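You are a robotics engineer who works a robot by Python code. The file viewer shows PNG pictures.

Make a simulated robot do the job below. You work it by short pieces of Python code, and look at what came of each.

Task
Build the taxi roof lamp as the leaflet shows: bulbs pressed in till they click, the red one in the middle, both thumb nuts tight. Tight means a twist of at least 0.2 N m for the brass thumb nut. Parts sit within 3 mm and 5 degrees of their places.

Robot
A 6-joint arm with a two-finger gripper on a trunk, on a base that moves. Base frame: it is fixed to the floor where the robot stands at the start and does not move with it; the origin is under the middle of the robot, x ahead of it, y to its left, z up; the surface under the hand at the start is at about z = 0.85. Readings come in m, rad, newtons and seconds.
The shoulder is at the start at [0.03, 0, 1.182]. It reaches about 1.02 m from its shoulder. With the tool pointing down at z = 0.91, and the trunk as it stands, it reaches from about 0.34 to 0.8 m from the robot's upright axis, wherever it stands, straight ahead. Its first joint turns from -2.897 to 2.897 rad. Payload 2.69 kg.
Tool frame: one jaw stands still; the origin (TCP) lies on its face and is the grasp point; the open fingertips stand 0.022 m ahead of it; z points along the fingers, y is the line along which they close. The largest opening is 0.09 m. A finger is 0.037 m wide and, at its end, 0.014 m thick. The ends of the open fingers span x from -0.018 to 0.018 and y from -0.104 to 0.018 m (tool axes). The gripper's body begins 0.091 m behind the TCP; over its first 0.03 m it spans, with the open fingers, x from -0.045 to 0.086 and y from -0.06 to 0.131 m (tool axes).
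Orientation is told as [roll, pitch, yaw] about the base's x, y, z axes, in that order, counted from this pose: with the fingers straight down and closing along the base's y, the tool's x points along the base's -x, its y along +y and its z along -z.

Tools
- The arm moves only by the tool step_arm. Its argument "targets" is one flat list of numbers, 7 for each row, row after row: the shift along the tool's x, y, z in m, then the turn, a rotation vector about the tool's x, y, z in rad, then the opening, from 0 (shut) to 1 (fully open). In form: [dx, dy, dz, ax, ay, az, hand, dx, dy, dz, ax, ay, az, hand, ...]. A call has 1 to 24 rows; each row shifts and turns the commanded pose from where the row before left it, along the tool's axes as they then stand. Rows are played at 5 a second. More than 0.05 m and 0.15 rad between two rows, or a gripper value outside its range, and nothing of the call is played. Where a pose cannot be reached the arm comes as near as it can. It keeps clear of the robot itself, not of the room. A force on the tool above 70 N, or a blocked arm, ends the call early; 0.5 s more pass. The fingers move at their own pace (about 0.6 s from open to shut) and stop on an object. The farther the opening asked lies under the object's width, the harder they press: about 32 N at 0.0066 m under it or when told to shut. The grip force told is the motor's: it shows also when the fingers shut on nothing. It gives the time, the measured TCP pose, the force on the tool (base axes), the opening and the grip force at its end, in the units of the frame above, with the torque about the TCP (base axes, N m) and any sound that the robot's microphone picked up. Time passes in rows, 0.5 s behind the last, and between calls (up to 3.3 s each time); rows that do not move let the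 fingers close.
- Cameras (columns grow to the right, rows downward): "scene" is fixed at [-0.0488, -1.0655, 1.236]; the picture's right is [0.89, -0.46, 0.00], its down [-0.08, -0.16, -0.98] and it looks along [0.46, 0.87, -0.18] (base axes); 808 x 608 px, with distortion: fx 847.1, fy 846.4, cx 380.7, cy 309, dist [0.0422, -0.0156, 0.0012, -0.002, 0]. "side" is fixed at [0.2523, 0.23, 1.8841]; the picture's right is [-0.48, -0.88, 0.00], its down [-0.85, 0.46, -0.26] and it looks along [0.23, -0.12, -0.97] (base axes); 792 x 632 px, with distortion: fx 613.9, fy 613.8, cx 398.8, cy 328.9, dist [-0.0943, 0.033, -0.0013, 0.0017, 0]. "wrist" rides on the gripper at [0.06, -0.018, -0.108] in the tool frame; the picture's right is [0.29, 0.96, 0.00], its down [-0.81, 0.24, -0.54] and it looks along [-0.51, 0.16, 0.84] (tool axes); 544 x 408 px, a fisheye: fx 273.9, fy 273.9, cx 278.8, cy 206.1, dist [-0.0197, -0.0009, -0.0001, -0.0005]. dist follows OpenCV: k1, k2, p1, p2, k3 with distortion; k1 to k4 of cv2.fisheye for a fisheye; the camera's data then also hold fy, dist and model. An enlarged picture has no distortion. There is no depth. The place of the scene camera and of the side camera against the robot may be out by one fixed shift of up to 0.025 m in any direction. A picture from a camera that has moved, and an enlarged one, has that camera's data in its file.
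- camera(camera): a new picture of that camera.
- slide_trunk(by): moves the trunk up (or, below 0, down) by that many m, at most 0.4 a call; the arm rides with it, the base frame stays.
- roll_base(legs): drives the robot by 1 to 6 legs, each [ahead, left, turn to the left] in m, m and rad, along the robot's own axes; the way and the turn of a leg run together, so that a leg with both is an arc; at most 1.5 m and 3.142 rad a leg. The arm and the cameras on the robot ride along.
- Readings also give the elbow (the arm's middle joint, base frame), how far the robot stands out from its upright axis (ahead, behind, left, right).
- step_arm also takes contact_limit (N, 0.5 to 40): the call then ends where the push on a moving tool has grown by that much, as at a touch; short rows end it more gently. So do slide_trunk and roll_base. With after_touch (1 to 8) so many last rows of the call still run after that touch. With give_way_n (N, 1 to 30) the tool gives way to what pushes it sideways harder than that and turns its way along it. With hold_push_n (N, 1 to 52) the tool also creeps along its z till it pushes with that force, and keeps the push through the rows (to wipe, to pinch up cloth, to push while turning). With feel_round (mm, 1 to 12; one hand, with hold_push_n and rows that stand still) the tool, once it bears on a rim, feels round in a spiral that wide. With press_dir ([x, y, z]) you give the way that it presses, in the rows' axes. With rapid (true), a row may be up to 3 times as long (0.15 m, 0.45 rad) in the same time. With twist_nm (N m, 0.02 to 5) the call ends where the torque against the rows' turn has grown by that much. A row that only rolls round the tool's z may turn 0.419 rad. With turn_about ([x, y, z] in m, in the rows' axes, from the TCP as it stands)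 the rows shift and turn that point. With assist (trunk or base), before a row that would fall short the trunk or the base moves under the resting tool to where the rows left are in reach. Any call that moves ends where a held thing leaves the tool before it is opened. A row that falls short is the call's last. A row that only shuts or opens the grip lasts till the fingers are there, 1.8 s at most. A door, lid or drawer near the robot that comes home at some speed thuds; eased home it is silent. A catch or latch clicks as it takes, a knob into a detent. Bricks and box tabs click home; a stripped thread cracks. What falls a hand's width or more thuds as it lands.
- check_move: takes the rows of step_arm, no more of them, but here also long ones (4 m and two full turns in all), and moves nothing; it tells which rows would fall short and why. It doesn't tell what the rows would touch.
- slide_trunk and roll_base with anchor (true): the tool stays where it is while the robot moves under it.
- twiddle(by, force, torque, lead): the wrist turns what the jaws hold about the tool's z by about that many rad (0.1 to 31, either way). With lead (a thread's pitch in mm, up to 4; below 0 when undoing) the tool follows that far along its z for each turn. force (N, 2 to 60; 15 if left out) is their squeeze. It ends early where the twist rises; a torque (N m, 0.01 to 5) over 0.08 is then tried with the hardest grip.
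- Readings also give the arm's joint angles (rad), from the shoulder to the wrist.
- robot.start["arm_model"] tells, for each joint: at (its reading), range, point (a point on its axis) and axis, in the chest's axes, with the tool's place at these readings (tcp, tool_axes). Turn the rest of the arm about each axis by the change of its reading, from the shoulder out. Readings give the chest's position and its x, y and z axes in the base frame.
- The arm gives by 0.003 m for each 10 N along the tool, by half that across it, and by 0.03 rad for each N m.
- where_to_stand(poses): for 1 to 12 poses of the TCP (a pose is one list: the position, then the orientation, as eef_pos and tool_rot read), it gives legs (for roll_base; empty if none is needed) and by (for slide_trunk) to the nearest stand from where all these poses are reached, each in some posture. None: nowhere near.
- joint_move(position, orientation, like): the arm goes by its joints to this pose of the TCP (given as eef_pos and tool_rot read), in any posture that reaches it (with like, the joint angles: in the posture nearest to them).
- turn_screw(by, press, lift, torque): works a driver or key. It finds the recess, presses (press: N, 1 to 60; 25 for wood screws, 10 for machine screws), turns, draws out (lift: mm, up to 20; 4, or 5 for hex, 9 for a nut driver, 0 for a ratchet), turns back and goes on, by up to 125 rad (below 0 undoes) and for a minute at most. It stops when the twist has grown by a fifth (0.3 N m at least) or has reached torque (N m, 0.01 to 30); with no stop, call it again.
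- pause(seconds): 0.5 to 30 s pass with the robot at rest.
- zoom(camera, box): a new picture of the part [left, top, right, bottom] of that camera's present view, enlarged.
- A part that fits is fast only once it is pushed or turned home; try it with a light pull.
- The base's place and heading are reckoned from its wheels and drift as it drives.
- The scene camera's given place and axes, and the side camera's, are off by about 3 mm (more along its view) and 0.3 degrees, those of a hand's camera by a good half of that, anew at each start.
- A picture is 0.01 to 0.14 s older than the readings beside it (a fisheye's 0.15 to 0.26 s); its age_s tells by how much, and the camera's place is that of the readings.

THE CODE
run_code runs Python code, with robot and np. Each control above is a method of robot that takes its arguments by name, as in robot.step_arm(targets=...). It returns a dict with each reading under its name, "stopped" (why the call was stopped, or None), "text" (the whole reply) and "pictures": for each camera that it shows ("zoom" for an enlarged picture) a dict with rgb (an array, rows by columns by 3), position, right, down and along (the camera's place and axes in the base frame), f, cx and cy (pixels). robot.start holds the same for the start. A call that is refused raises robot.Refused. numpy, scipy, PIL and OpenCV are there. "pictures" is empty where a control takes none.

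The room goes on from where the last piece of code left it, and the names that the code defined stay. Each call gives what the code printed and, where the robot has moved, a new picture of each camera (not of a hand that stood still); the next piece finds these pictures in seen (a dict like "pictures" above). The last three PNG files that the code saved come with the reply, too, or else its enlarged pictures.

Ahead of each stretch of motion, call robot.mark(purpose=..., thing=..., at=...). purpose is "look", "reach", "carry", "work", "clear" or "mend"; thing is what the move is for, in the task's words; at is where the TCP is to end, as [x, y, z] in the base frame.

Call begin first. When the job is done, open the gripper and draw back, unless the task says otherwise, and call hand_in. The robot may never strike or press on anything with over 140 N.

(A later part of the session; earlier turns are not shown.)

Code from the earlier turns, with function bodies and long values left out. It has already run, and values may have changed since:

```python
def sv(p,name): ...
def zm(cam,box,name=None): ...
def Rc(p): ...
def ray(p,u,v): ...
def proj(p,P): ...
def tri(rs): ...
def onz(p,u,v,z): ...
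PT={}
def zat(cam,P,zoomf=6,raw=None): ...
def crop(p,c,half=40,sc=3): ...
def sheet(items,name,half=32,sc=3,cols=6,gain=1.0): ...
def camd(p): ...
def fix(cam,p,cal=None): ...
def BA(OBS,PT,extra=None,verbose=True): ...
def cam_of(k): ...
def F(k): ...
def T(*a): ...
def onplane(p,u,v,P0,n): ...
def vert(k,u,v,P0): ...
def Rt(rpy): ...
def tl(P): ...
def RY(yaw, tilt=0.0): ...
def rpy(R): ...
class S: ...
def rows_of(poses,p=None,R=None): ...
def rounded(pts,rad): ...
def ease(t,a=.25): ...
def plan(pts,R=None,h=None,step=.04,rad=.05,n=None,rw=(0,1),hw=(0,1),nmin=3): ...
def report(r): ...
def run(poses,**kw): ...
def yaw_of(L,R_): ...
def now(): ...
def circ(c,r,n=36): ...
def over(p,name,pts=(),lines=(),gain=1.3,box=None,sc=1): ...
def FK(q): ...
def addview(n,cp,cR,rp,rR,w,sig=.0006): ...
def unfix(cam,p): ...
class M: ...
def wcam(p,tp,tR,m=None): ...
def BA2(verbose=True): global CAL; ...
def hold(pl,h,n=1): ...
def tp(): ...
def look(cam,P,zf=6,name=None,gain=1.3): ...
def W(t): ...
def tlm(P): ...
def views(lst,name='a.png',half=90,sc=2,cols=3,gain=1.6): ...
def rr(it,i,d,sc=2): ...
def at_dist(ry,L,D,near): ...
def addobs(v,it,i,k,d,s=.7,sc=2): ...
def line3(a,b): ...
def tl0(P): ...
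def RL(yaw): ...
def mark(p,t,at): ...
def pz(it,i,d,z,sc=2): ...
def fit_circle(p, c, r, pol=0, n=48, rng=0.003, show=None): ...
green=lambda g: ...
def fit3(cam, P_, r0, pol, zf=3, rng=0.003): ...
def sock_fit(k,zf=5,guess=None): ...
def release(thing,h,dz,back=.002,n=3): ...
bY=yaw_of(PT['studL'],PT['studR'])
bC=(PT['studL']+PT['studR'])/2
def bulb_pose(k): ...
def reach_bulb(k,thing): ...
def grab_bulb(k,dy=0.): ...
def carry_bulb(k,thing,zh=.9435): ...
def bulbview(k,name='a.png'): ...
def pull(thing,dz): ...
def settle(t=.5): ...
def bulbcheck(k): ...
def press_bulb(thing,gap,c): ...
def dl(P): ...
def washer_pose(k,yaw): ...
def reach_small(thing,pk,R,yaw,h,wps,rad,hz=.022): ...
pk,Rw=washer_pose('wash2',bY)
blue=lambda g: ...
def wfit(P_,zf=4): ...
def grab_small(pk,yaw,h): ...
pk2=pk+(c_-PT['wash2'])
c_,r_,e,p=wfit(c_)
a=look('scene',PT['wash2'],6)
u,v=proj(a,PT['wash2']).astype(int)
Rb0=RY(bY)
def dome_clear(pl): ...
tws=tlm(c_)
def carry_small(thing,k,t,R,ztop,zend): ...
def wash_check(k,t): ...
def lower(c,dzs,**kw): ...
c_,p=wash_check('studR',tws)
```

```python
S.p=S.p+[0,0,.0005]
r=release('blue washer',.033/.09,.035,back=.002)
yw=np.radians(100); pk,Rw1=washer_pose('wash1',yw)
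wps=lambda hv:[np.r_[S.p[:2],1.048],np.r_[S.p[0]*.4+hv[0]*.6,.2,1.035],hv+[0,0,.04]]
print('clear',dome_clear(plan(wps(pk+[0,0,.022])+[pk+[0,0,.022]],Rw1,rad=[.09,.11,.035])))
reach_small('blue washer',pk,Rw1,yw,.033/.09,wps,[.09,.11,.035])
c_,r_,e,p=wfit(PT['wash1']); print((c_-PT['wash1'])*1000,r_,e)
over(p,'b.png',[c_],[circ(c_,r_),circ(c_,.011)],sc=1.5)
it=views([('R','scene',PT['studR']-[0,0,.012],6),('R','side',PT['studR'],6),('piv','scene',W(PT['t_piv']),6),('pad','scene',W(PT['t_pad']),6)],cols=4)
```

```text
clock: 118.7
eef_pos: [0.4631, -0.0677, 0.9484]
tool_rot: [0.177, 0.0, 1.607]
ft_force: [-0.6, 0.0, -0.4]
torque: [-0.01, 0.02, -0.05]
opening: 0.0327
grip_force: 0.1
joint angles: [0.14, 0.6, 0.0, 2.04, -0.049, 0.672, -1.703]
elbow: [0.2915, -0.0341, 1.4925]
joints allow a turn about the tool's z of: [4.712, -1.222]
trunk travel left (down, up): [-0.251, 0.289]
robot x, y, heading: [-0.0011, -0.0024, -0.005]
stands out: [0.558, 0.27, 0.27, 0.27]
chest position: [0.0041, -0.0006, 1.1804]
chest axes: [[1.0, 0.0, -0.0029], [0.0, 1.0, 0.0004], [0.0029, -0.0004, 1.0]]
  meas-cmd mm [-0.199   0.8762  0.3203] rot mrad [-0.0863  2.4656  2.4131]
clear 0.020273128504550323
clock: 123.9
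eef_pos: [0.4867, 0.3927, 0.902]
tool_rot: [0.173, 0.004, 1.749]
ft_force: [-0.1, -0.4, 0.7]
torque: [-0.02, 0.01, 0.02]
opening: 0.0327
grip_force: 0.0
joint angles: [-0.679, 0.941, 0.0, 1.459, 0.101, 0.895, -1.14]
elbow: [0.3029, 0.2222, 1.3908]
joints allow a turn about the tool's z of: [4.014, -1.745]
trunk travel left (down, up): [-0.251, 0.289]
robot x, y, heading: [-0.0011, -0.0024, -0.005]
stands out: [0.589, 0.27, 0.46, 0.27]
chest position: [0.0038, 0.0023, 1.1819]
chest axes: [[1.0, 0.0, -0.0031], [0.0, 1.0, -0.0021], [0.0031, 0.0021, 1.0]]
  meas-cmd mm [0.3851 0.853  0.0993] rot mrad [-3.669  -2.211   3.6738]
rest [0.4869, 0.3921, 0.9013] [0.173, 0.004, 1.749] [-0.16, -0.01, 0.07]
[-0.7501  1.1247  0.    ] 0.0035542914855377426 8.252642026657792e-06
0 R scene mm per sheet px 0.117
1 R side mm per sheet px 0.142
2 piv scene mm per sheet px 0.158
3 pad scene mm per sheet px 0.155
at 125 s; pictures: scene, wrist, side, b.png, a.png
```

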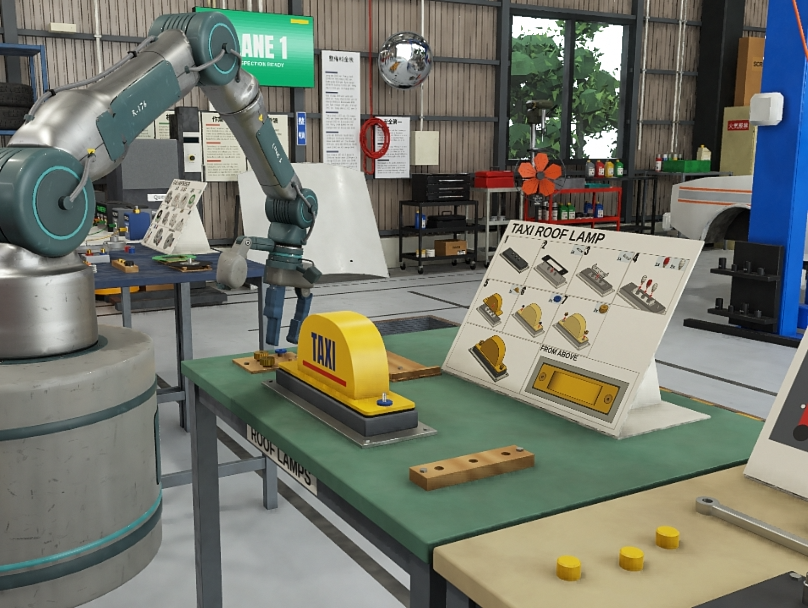

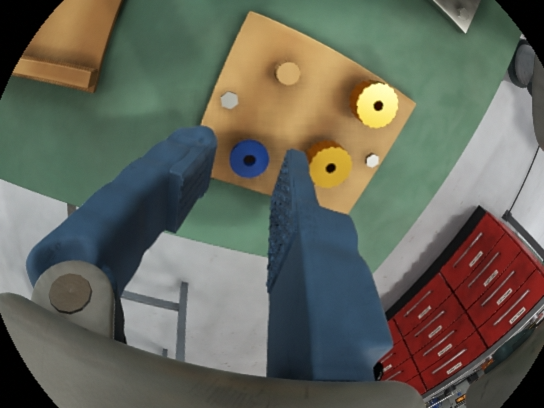

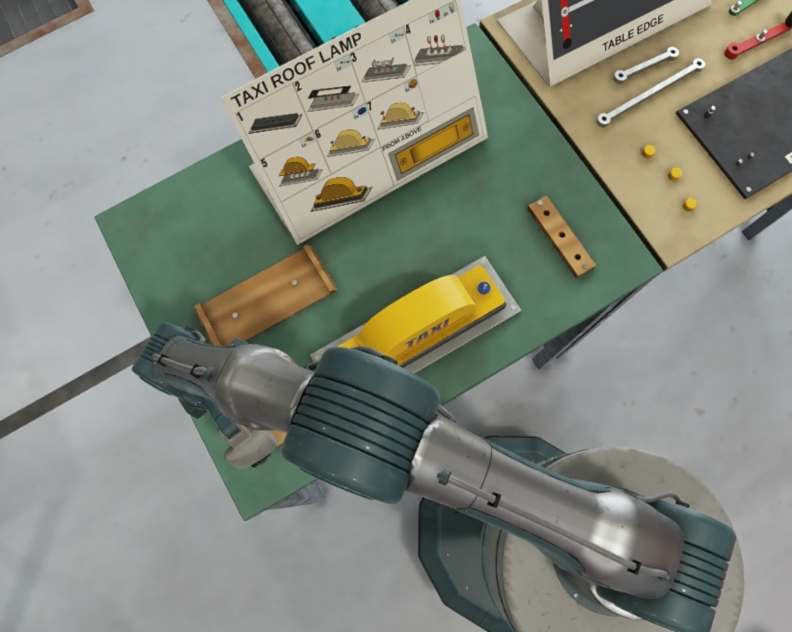

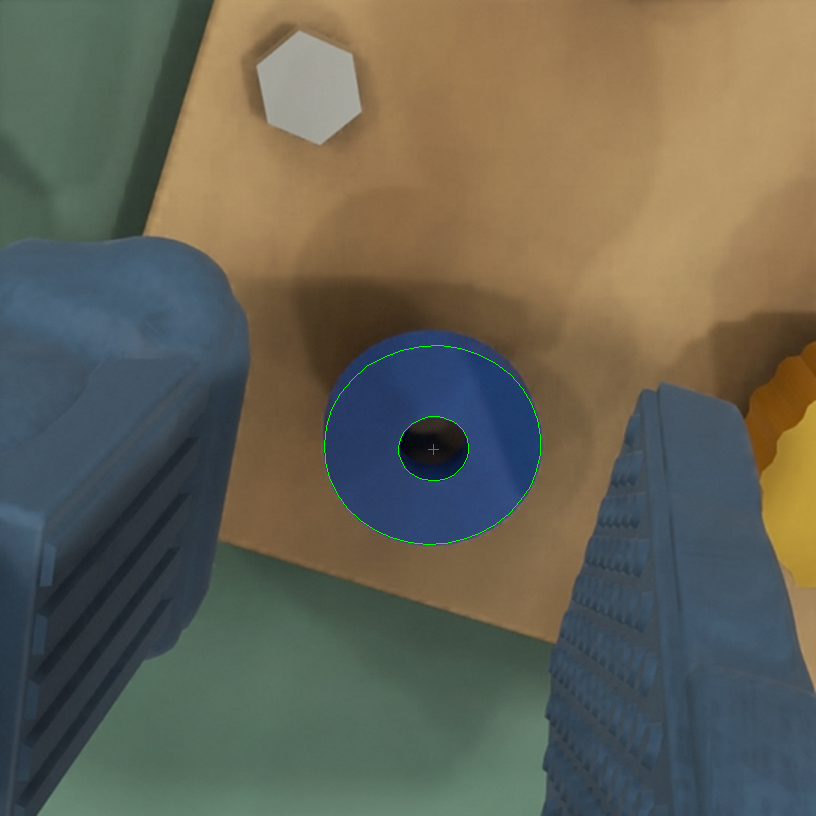

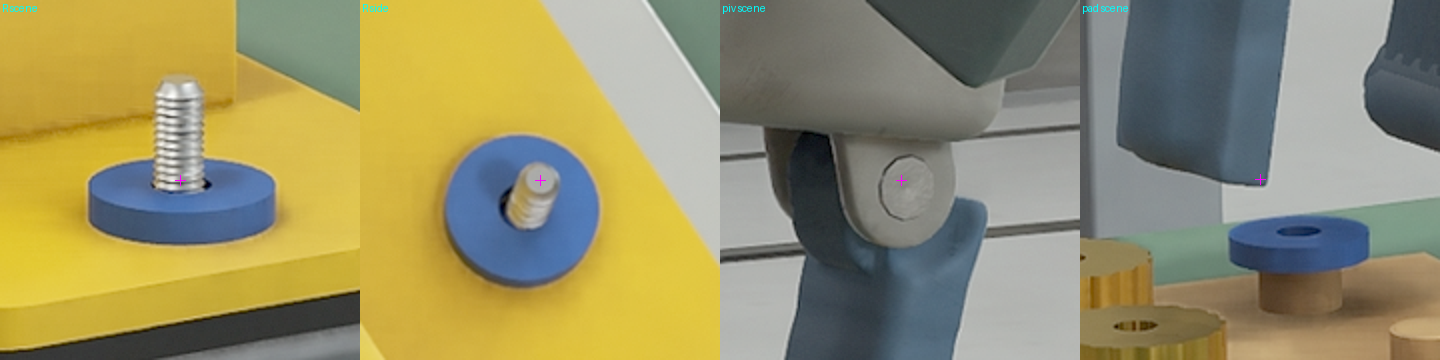

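```python
M.d=M.d+[.0006,-.0005,-.0008]
pk,Rw1=washer_pose('wash1',yw)
c_,r_,e,p=wfit(PT['wash1']); print((c_-PT['wash1'])*1000)
grab_small(pk+(c_-PT['wash1']),yw,.0172/.09)
c_,r_,e,p=wfit(c_); tws=tlm(c_); print(r_,e,tws)
if abs(S.last['opening']-.0208)<.001 and S.last['grip_force']>10:
    carry_small('blue washer','studL',tws,Rw,.9174,.9)
    c_,p=wash_check('studL',tws)
    it=views([('piv','scene',W(PT['t_piv']),6),('L','side',PT['studL'],6)],cols=2)
```

```text
[0.1313 0.2586 0.    ]
clock: 126.5
eef_pos: [0.4885, 0.393, 0.8814]
tool_rot: [0.175, 0.006, 1.749]
ft_force: [0.2, -0.4, -0.1]
mean force: [-0.3, 0.06, 0.21]
torque: [0.01, 0.0, 0.01]
opening: 0.0198
grip_force: 15.3
joint angles: [-0.679, 0.986, 0.0, 1.435, 0.103, 0.878, -1.141]
elbow: [0.3085, 0.2265, 1.3735]
joints allow a turn about the tool's z of: [4.014, -1.745]
trunk travel left (down, up): [-0.251, 0.289]
robot x, y, heading: [-0.0011, -0.0024, -0.005]
stands out: [0.593, 0.27, 0.462, 0.27]
chest position: [0.0038, 0.0024, 1.182]
chest axes: [[1.0, 0.0, -0.0031], [0.0, 1.0, -0.0022], [0.0031, 0.0022, 1.0]]
  meas-cmd mm [ 0.1917 -0.0397  0.6993] rot mrad [-5.9889 -0.5929  3.6693]
0.003519539886598186 2.619418421818216e-05 [-0.0003 -0.0109  0.0114]
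rows 12 clear 0.019206143997736017
clock: 129.3
eef_pos: [0.4573, 0.201, 0.9305]
tool_rot: [0.175, 0.001, 1.606]
ft_force: [-0.5, 0.2, 0.2]
torque: [0.01, -0.01, 0.02]
opening: 0.0198
grip_force: 15.4
joint angles: [-0.41, 0.681, 0.0, 1.939, 0.099, 0.684, -1.279]
elbow: [0.2932, 0.114, 1.4729]
joints allow a turn about the tool's z of: [4.189, -1.745]
trunk travel left (down, up): [-0.251, 0.289]
robot x, y, heading: [-0.0011, -0.0024, -0.005]
stands out: [0.557, 0.27, 0.27, 0.27]
chest position: [0.0045, 0.0008, 1.1813]
chest axes: [[1.0, 0.0, -0.003], [0.0, 1.0, -0.0011], [0.003, 0.0011, 1.0]]
  meas-cmd mm [ 0.8163 -0.1003 -0.3316] rot mrad [-1.0155  0.4323  1.4129]
rest [0.4569, 0.2015, 0.9307] [0.175, 0.0, 1.606] [0.1, -0.09, 0.07]
in hand change [-0.0407  0.1826  0.    ] 0.0033796210022830034 7.64964121039019e-05 hole - stud (by commanded pose) [-0.0477  0.1947  9.9729]
0 piv scene mm per sheet px 0.139
1 L side mm per sheet px 0.138
at 130 s; pictures: scene, wrist, side, b.png, a.png
```

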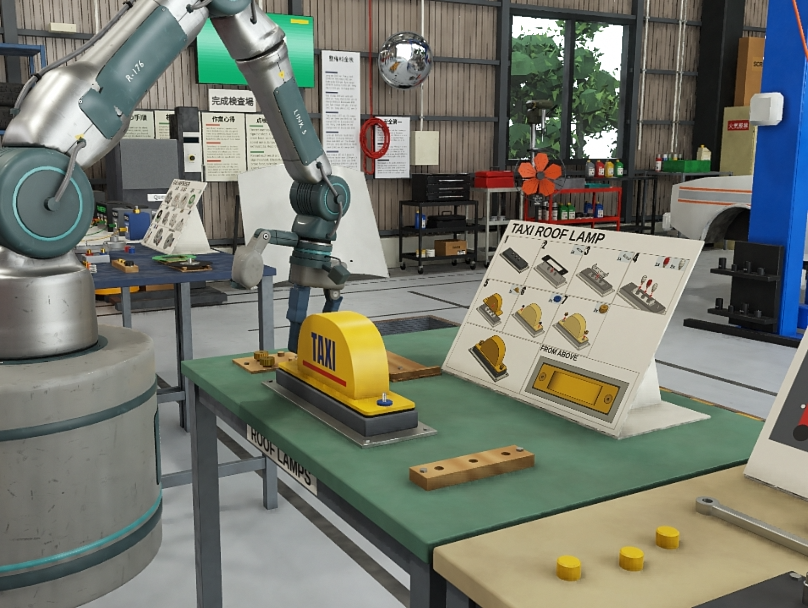

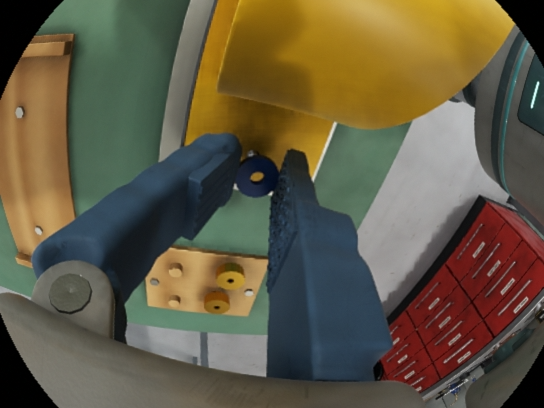

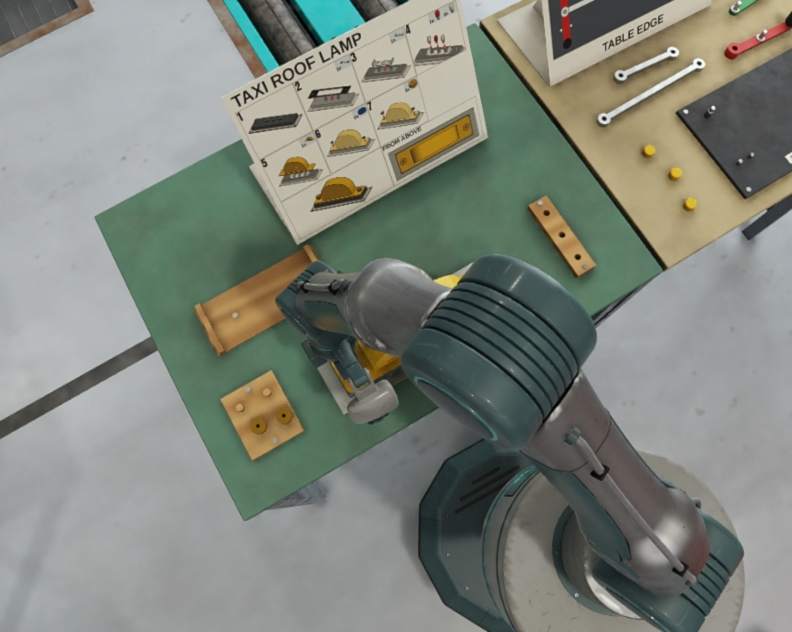

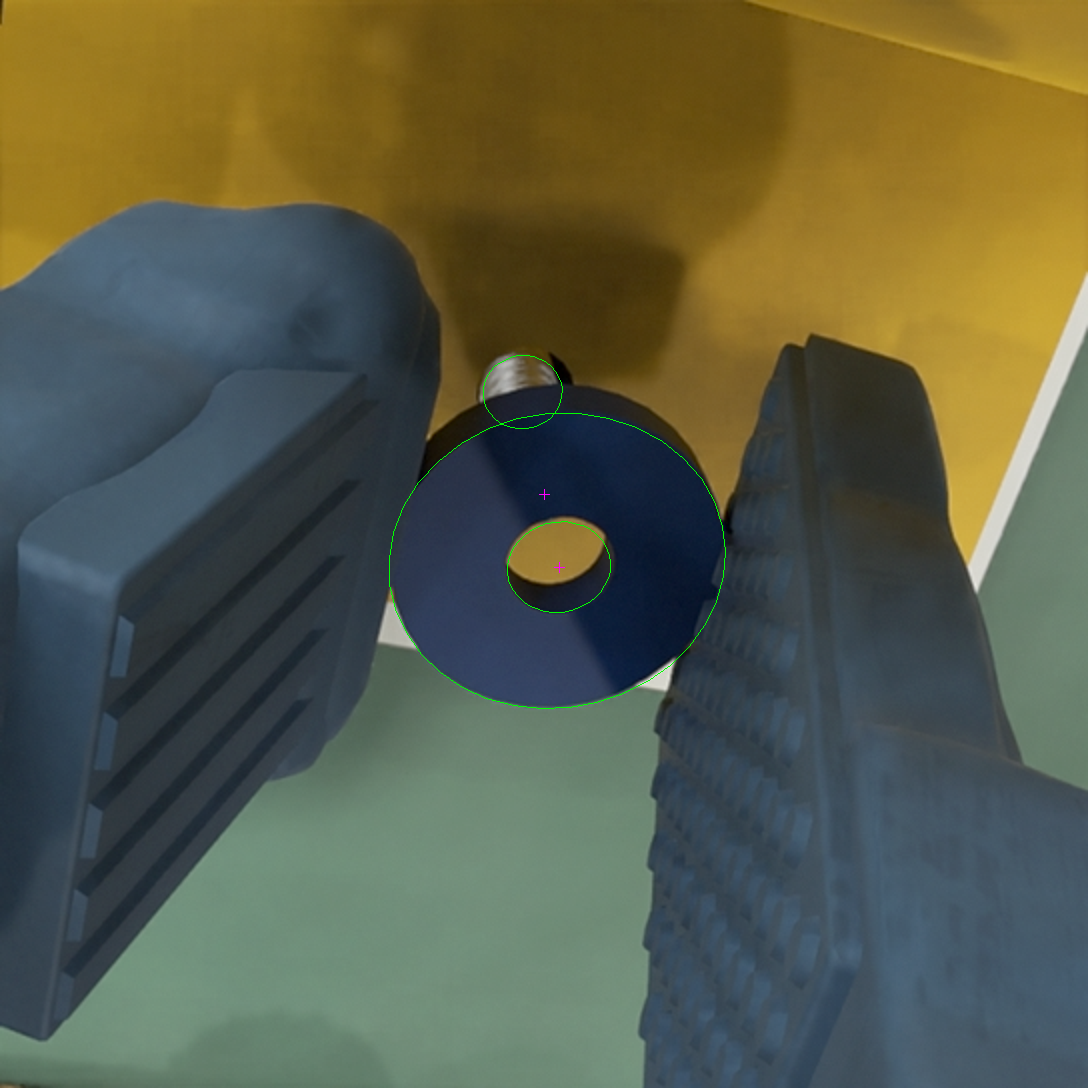

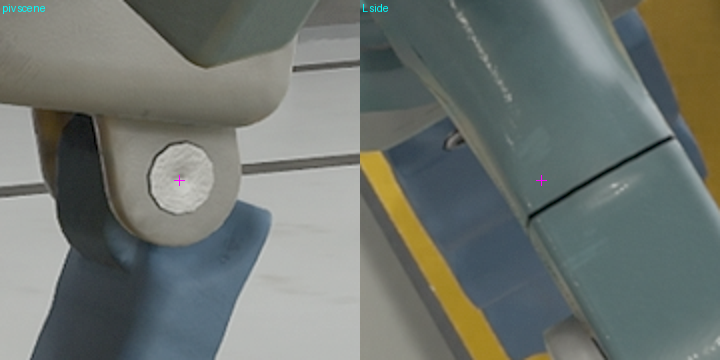

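```python
r=lower([.0004,-.0001,0],[.001,.003,.005,.007,.009,.012,.0145,.016,.0169],contact_limit=2)
now(); c_,p=wash_check('studL',tws)
```

```text
clock: 132.4
eef_pos: [0.4562, 0.2024, 0.9145]
tool_rot: [0.175, 0.001, 1.606]
ft_force: [0.1, 0.3, -0.2]
torque: [-0.01, -0.01, -0.02]
opening: 0.0198
grip_force: 15.2
joint angles: [-0.41, 0.716, 0.0, 1.936, 0.103, 0.654, -1.285]
elbow: [0.3015, 0.117, 1.4634]
joints allow a turn about the tool's z of: [4.189, -1.745]
trunk travel left (down, up): [-0.251, 0.289]
robot x, y, heading: [-0.0011, -0.0024, -0.005]
stands out: [0.557, 0.27, 0.27, 0.27]
chest position: [0.0046, 0.001, 1.1813]
chest axes: [[1.0, 0.0, -0.003], [0.0, 1.0, -0.0012], [0.003, 0.0012, 1.0]]
  meas-cmd mm [-0.6837  1.3997  0.5684] rot mrad [-1.0155  0.4323  1.4129]
in hand change [-0.6151  1.1133  0.    ] 0.003336804565482592 0.0002225157012501575 hole - stud (by commanded pose) [-0.2215  1.0123 -6.9273]
at 132 s; pictures: scene, wrist, side, b.png
```

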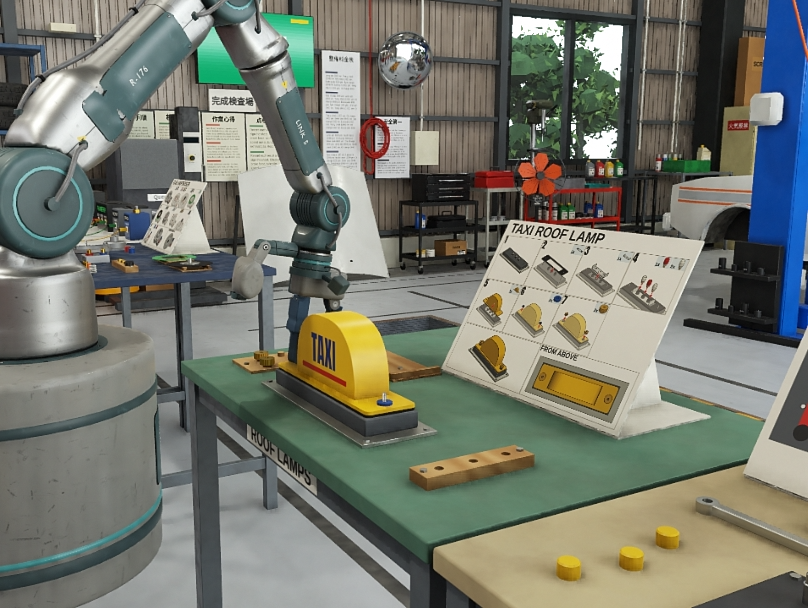

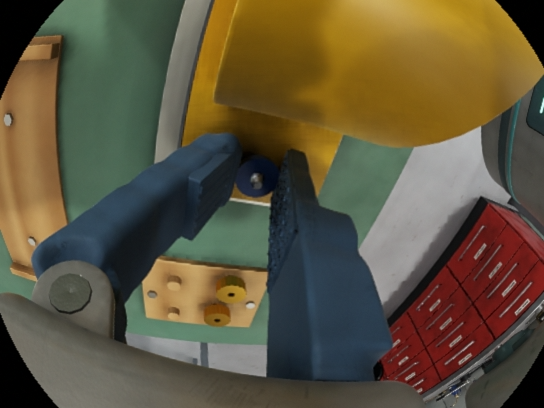

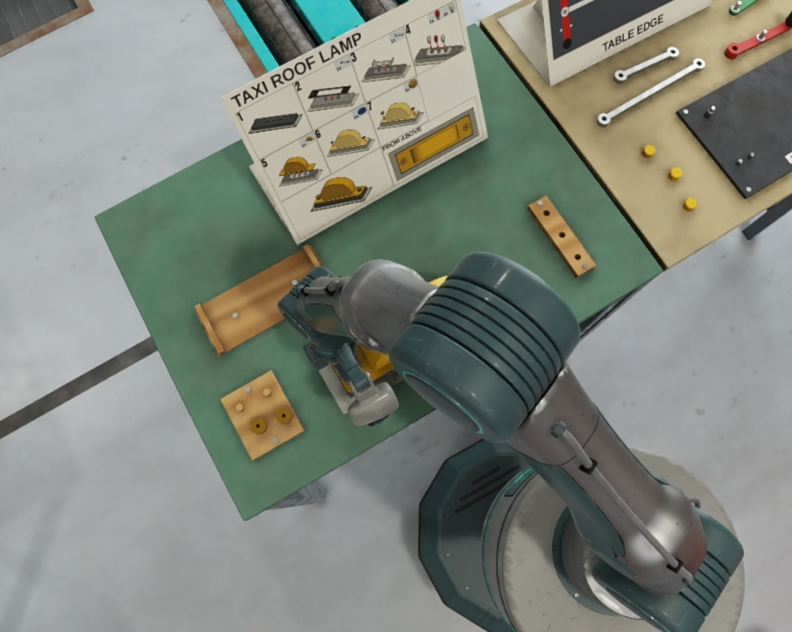

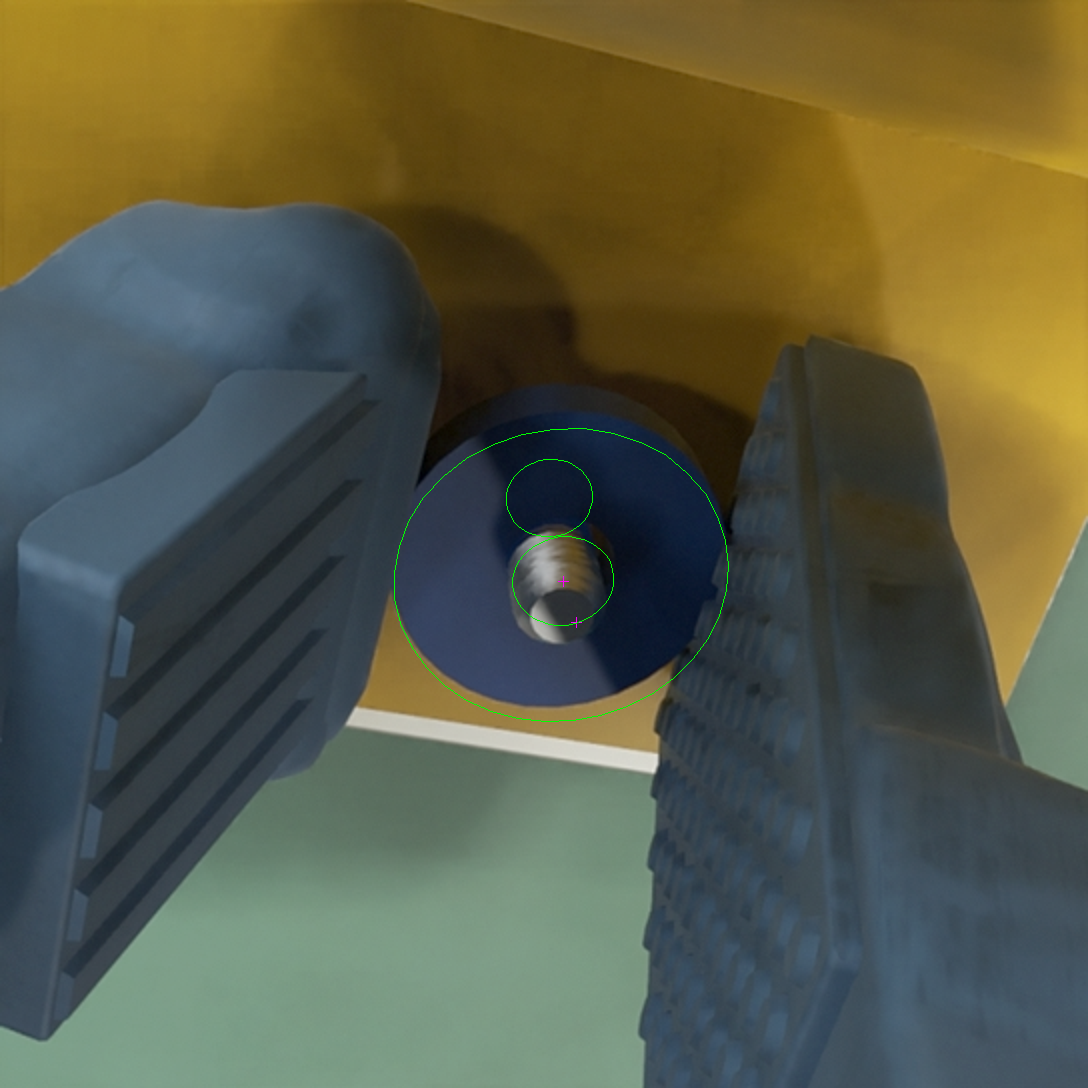

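```python
r=release('blue washer',.033/.09,.028,back=.002)
def nut_pose(k,yaw): return np.r_[PT[k][:2],.8786]+RY(yaw)[:,1]*.0137-M.d
pk=nut_pose('nut2',bY)
reach_small('brass thumb nut',pk,RY(bY),bY,.037/.09,lambda hv:[S.p+[0,.04,.004],hv+[0,0,.028]],[.035,.026],hz=.023)
def nfit(P_,zf=4):
    p=look('wrist',P_,zf); best=None
    for dx in (-.001,0,.001):
        for dy in (-.001,0,.001):
            c2,r2,e2=fit_circle(p,P_+[dx,dy,0],.0032,1,rng=.001); s_=e2+abs(r2-.0032)*.2
            if best is None or s_<best[0]: best=(s_,c2,r2,e2)
    return best[1],best[2],best[3],p
c_,r_,e,p=nfit(PT['nut2']); print((c_-PT['nut2'])*1000,r_,e)
over(p,'b.png',[c_],[circ(c_,r_),circ(c_,.0137)],sc=1.5)
it=views([('L','side',PT['studL'],6),('piv','scene',W(PT['t_piv']),6),('pad','scene',W(PT['t_pad']),6),('nut','scene',PT['nut2']-[0,0,.012],6)],cols=4)
```

```text
clock: 134.2
eef_pos: [0.4542, 0.2012, 0.9431]
tool_rot: [0.175, 0.001, 1.606]
ft_force: [1.4, -0.9, 0.5]
torque: [-0.01, 0.05, 0.04]
opening: 0.0333
grip_force: 0.1
joint angles: [-0.412, 0.654, 0.0, 1.946, 0.098, 0.705, -1.274]
elbow: [0.2853, 0.1146, 1.4803]
joints allow a turn about the tool's z of: [4.189, -1.745]
trunk travel left (down, up): [-0.251, 0.289]
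robot x, y, heading: [-0.0011, -0.0024, -0.005]
stands out: [0.555, 0.27, 0.27, 0.27]
chest position: [0.0043, 0.0008, 1.1814]
chest axes: [[1.0, 0.0, -0.0028], [0.0, 1.0, -0.0011], [0.0028, 0.0011, 1.0]]
  meas-cmd mm [-0.7152  0.2662  0.8212] rot mrad [-1.0155  0.4323  1.4129]
clock: 135.9
eef_pos: [0.4305, 0.3338, 0.9015]
tool_rot: [0.0, 0.001, 1.604]
ft_force: [0.1, -0.3, 0.3]
torque: [-0.01, -0.03, -0.01]
opening: 0.036
grip_force: 0.0
joint angles: [-0.695, 0.747, 0.0, 1.901, -0.003, 0.49, -0.906]
elbow: [0.2639, 0.1934, 1.4542]
joints allow a turn about the tool's z of: [3.84, -2.094]
trunk travel left (down, up): [-0.251, 0.289]
robot x, y, heading: [-0.0011, -0.0024, -0.005]
stands out: [0.493, 0.27, 0.395, 0.27]
chest position: [0.0034, 0.0024, 1.181]
chest axes: [[1.0, 0.0, -0.0027], [0.0, 1.0, -0.0018], [0.0027, 0.0018, 1.0]]
  meas-cmd mm [-0.7057  1.3172 -0.4391] rot mrad [-0.9994 -0.0335 -0.5869]
rest [0.4307, 0.3339, 0.9017] [0.0, 0.0, 1.604] [-0.31, -0.15, 0.18]
[1.5527 0.004  0.    ] 0.003281925021565142 3.0307843651305316e-05
0 L side mm per sheet px 0.138
1 piv scene mm per sheet px 0.148
2 pad scene mm per sheet px 0.148
3 nut scene mm per sheet px 0.15
at 137 s; pictures: scene, wrist, side, b.png, a.png
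```

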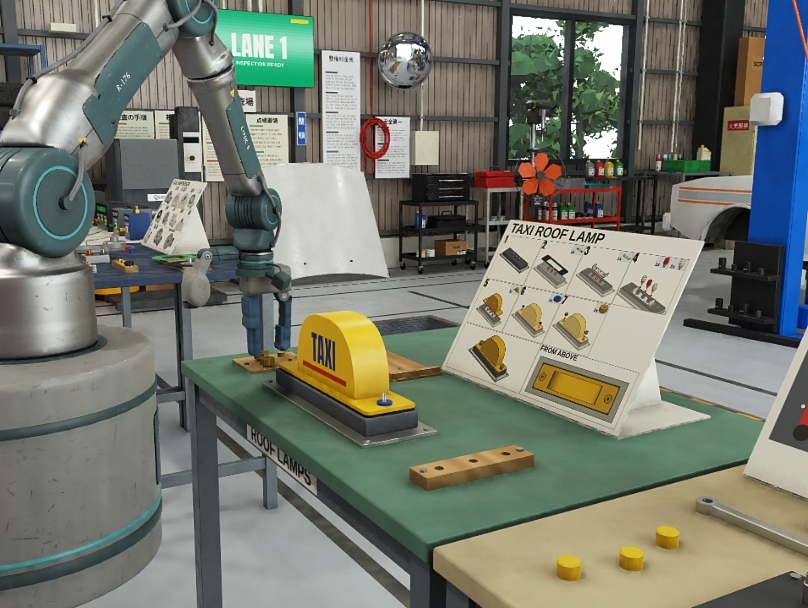

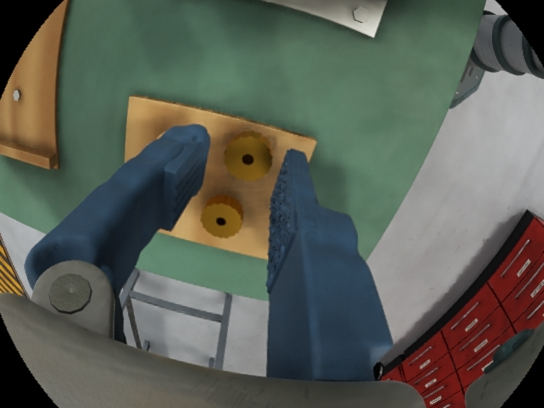

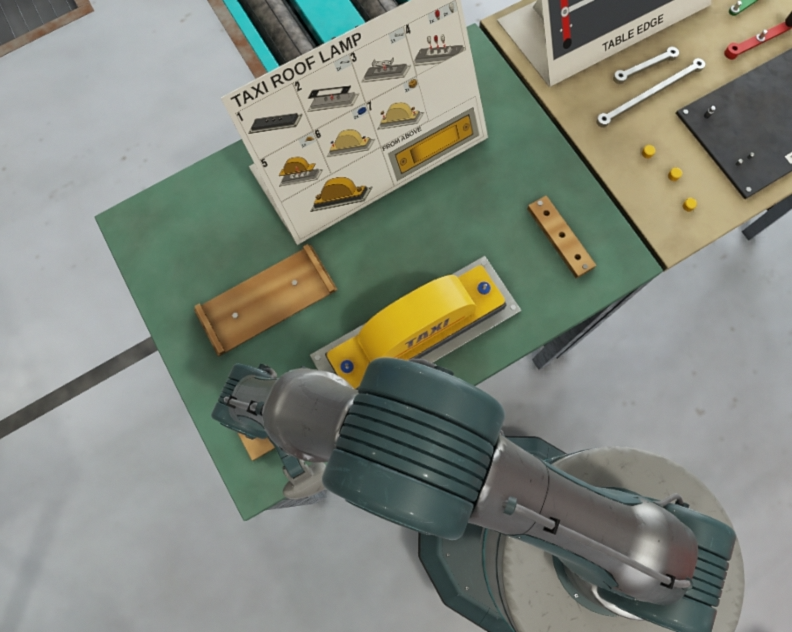

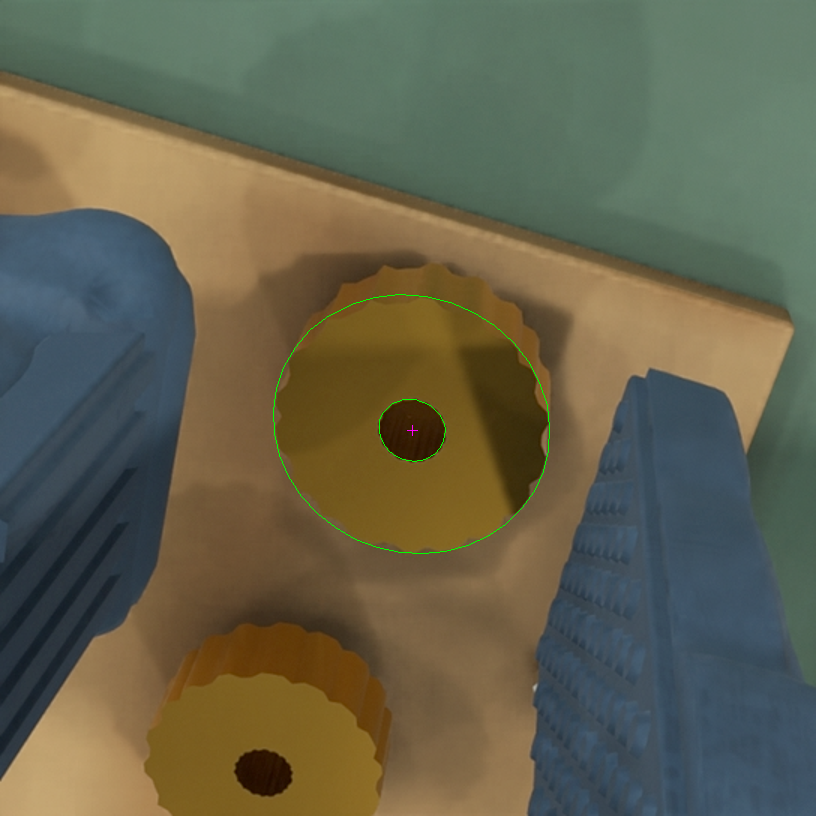

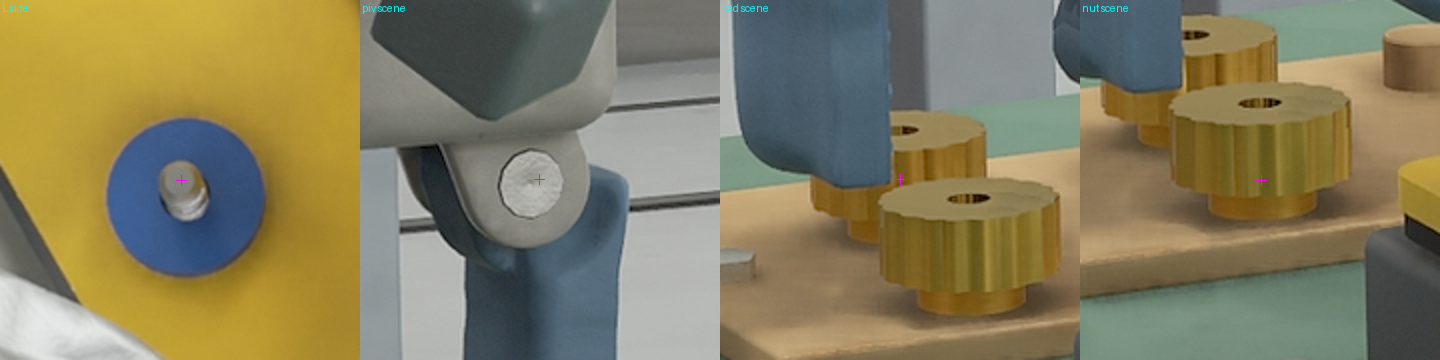

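```python
grab_small(pk+(c_-PT['nut2'])*.8+[0,0,.0004],bY,.018/.09)
c_,r_,e,p=nfit(c_); tn=tlm(c_); print((c_-PT['nut2'])*1000,r_,e,tn)
over(p,'b.png',[c_],[circ(c_,r_),circ(c_,.0137)],sc=1.5)
a=look('scene',PT['nut2'],6); u,v=proj(a,PT['nut2']).astype(int); over(a,'a.png',[PT['nut2'],PT['nut2']-[0,0,.016],W(PT['t_pad'])],box=(u-130,v-130,u+130,v+100),sc=3,gain=1.6)
```

```text
clock: 138.7
eef_pos: [0.4342, 0.3332, 0.8789]
tool_rot: [0.002, 0.001, 1.604]
ft_force: [0.7, 0.3, 1.4]
mean force: [-0.01, 0.36, 0.41]
torque: [0.04, 0.01, -0.01]
opening: 0.0255
grip_force: 31.9
joint angles: [-0.689, 0.798, 0.0, 1.88, 0.0, 0.463, -0.915]
elbow: [0.2762, 0.202, 1.4363]
joints allow a turn about the tool's z of: [3.84, -2.094]
trunk travel left (down, up): [-0.251, 0.289]
robot x, y, heading: [-0.0011, -0.0024, -0.005]
stands out: [0.498, 0.27, 0.395, 0.27]
chest position: [0.0034, 0.0025, 1.181]
chest axes: [[1.0, 0.0, -0.0027], [0.0, 1.0, -0.002], [0.0027, 0.002, 1.0]]
  meas-cmd mm [-0.7464  0.6295 -0.4391] rot mrad [-1.0664  1.9654 -0.5879]
[ 1.2761 -0.4597  0.    ] 0.003261532586057095 2.733739300402483e-05 [ 0.0004 -0.0137  0.0076]
at 139 s; pictures: scene, wrist, side, b.png, a.png
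```

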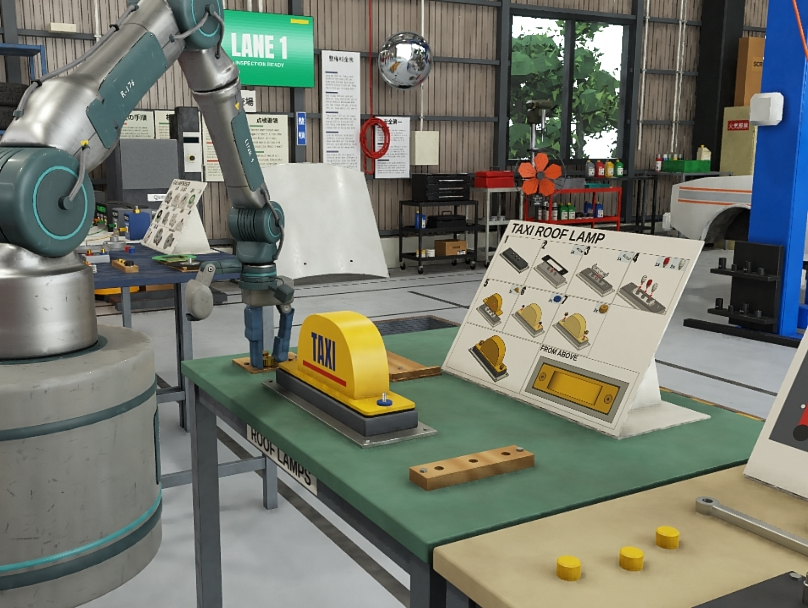

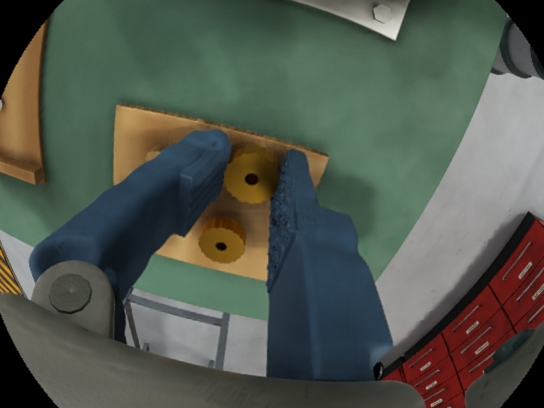

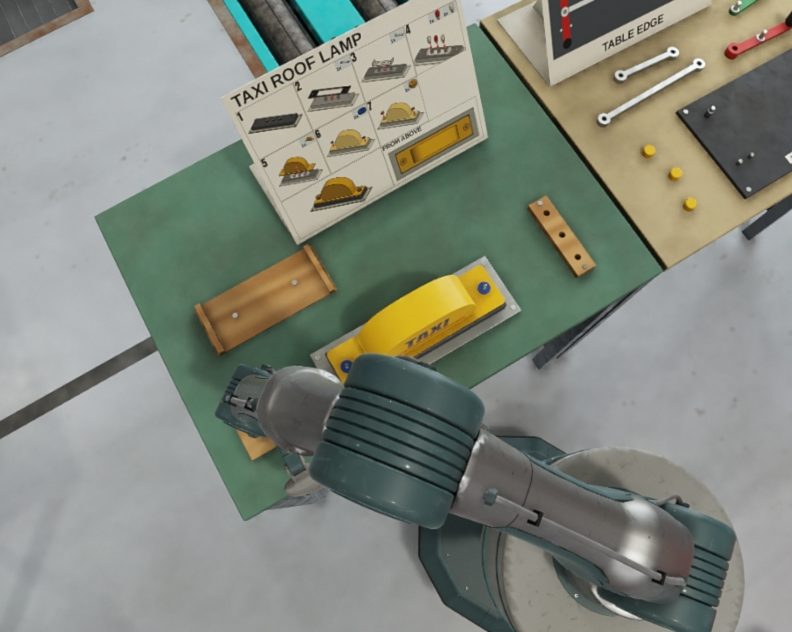

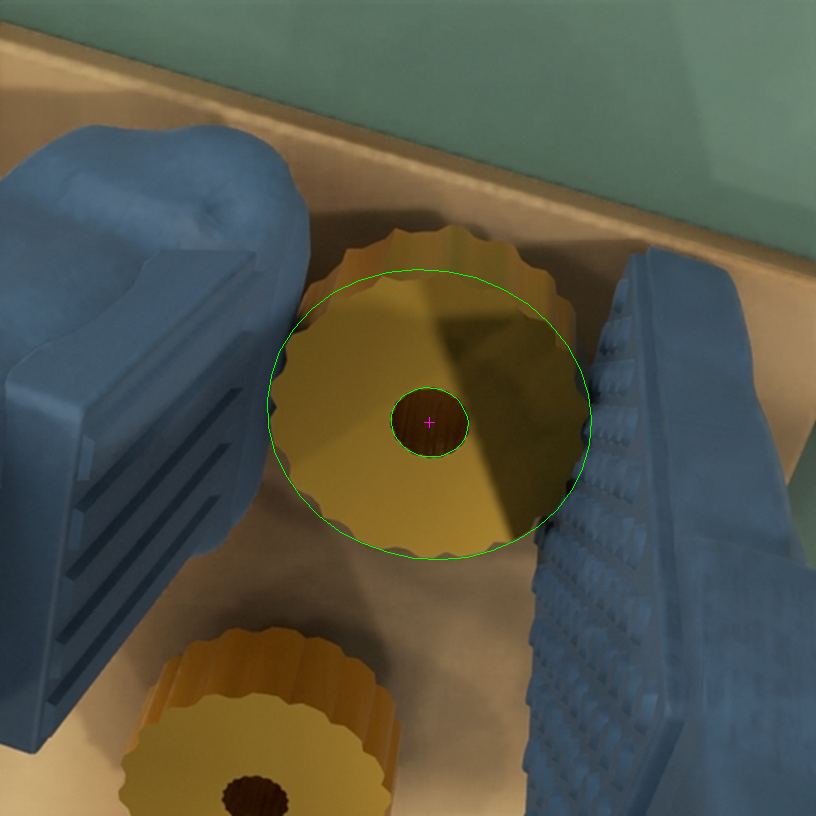

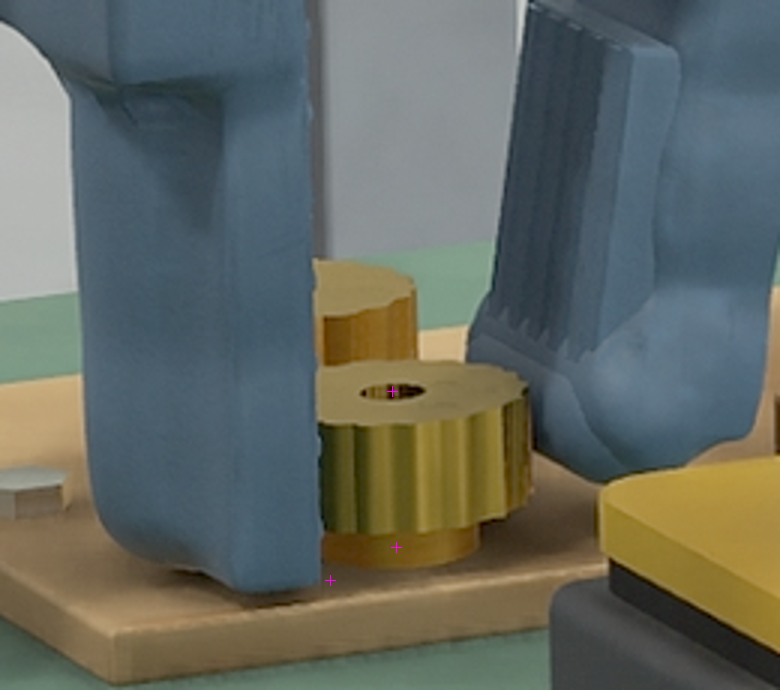

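```python
WC={}
for k in ('studL','studR'):
    P_=np.r_[PT[k][:2],.8947]; p=look('side',P_,6)
    c2,r2,e2=fit_circle(p,P_-[0,0,.002],.0113,blue,rng=.0015); WC[k]=c2+[0,0,.002]; print(k,(WC[k]-P_)*1000,r2,e2)
o=wcam({},tp(),S.mR)['position']; tn=tlm(o+(c_-o)*(1-.0006/(o-c_)[2])); print(tn)
yR=np.radians(122)
carry_small('brass thumb nut','studR',tn,RY(yR),.9279,.9222)
def nut_check(k,t):
    c_,r_,e,p=nfit(W(t)); print('in hand change',(c_-W(t))*1000,r_,e,'hole - stud (by commanded pose)',(c_-PT[k])*1000)
    over(p,'b.png',[c_],[circ(c_,r_),circ(c_,.0137),circ(WC[k],.011)],sc=2,gain=1.6)
    a=look('scene',PT[k],6); u,v=proj(a,PT[k]).astype(int); over(a,'a.png',[PT[k],W(PT['t_pad']),c_],[[PT[k],PT[k]+[0,0,.03]]],box=(u-130,v-150,u+130,v+100),sc=3,gain=1.6)
    return c_,p
c_,p=nut_check('studR',tn)
```

```text
studL [1.0038 0.2038 0.    ] 0.011133780567348883 0.00010900041906970574
studR [1.0372 0.0425 0.    ] 0.011083568322692056 8.712449123740324e-05
[ 0.0008 -0.0138  0.007 ]
rows 20 clear 0.0023892970692185153
Traceback (most recent call last):
  File "code59", line 8, in <module>
    carry_small('brass thumb nut','studR',tn,RY(yR),.9279,.9222)
    ~~~~~~~~~~~^^^^^^^^^^^^^^^^^^^^^^^^^^^^^^^^^^^^^^^^^^^^^^^^^
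  File "code52", line 23, in carry_small
    cl=dome_clear(pl); print('rows',len(pl),'clear',cl); assert cl>.008 and len(pl)<=24
                                                                ^^^^^^^^^^^^^^^^^^^^^^^
AssertionError
at 139 s; pictures: 472_zoom.png, 473_zoom.png
```

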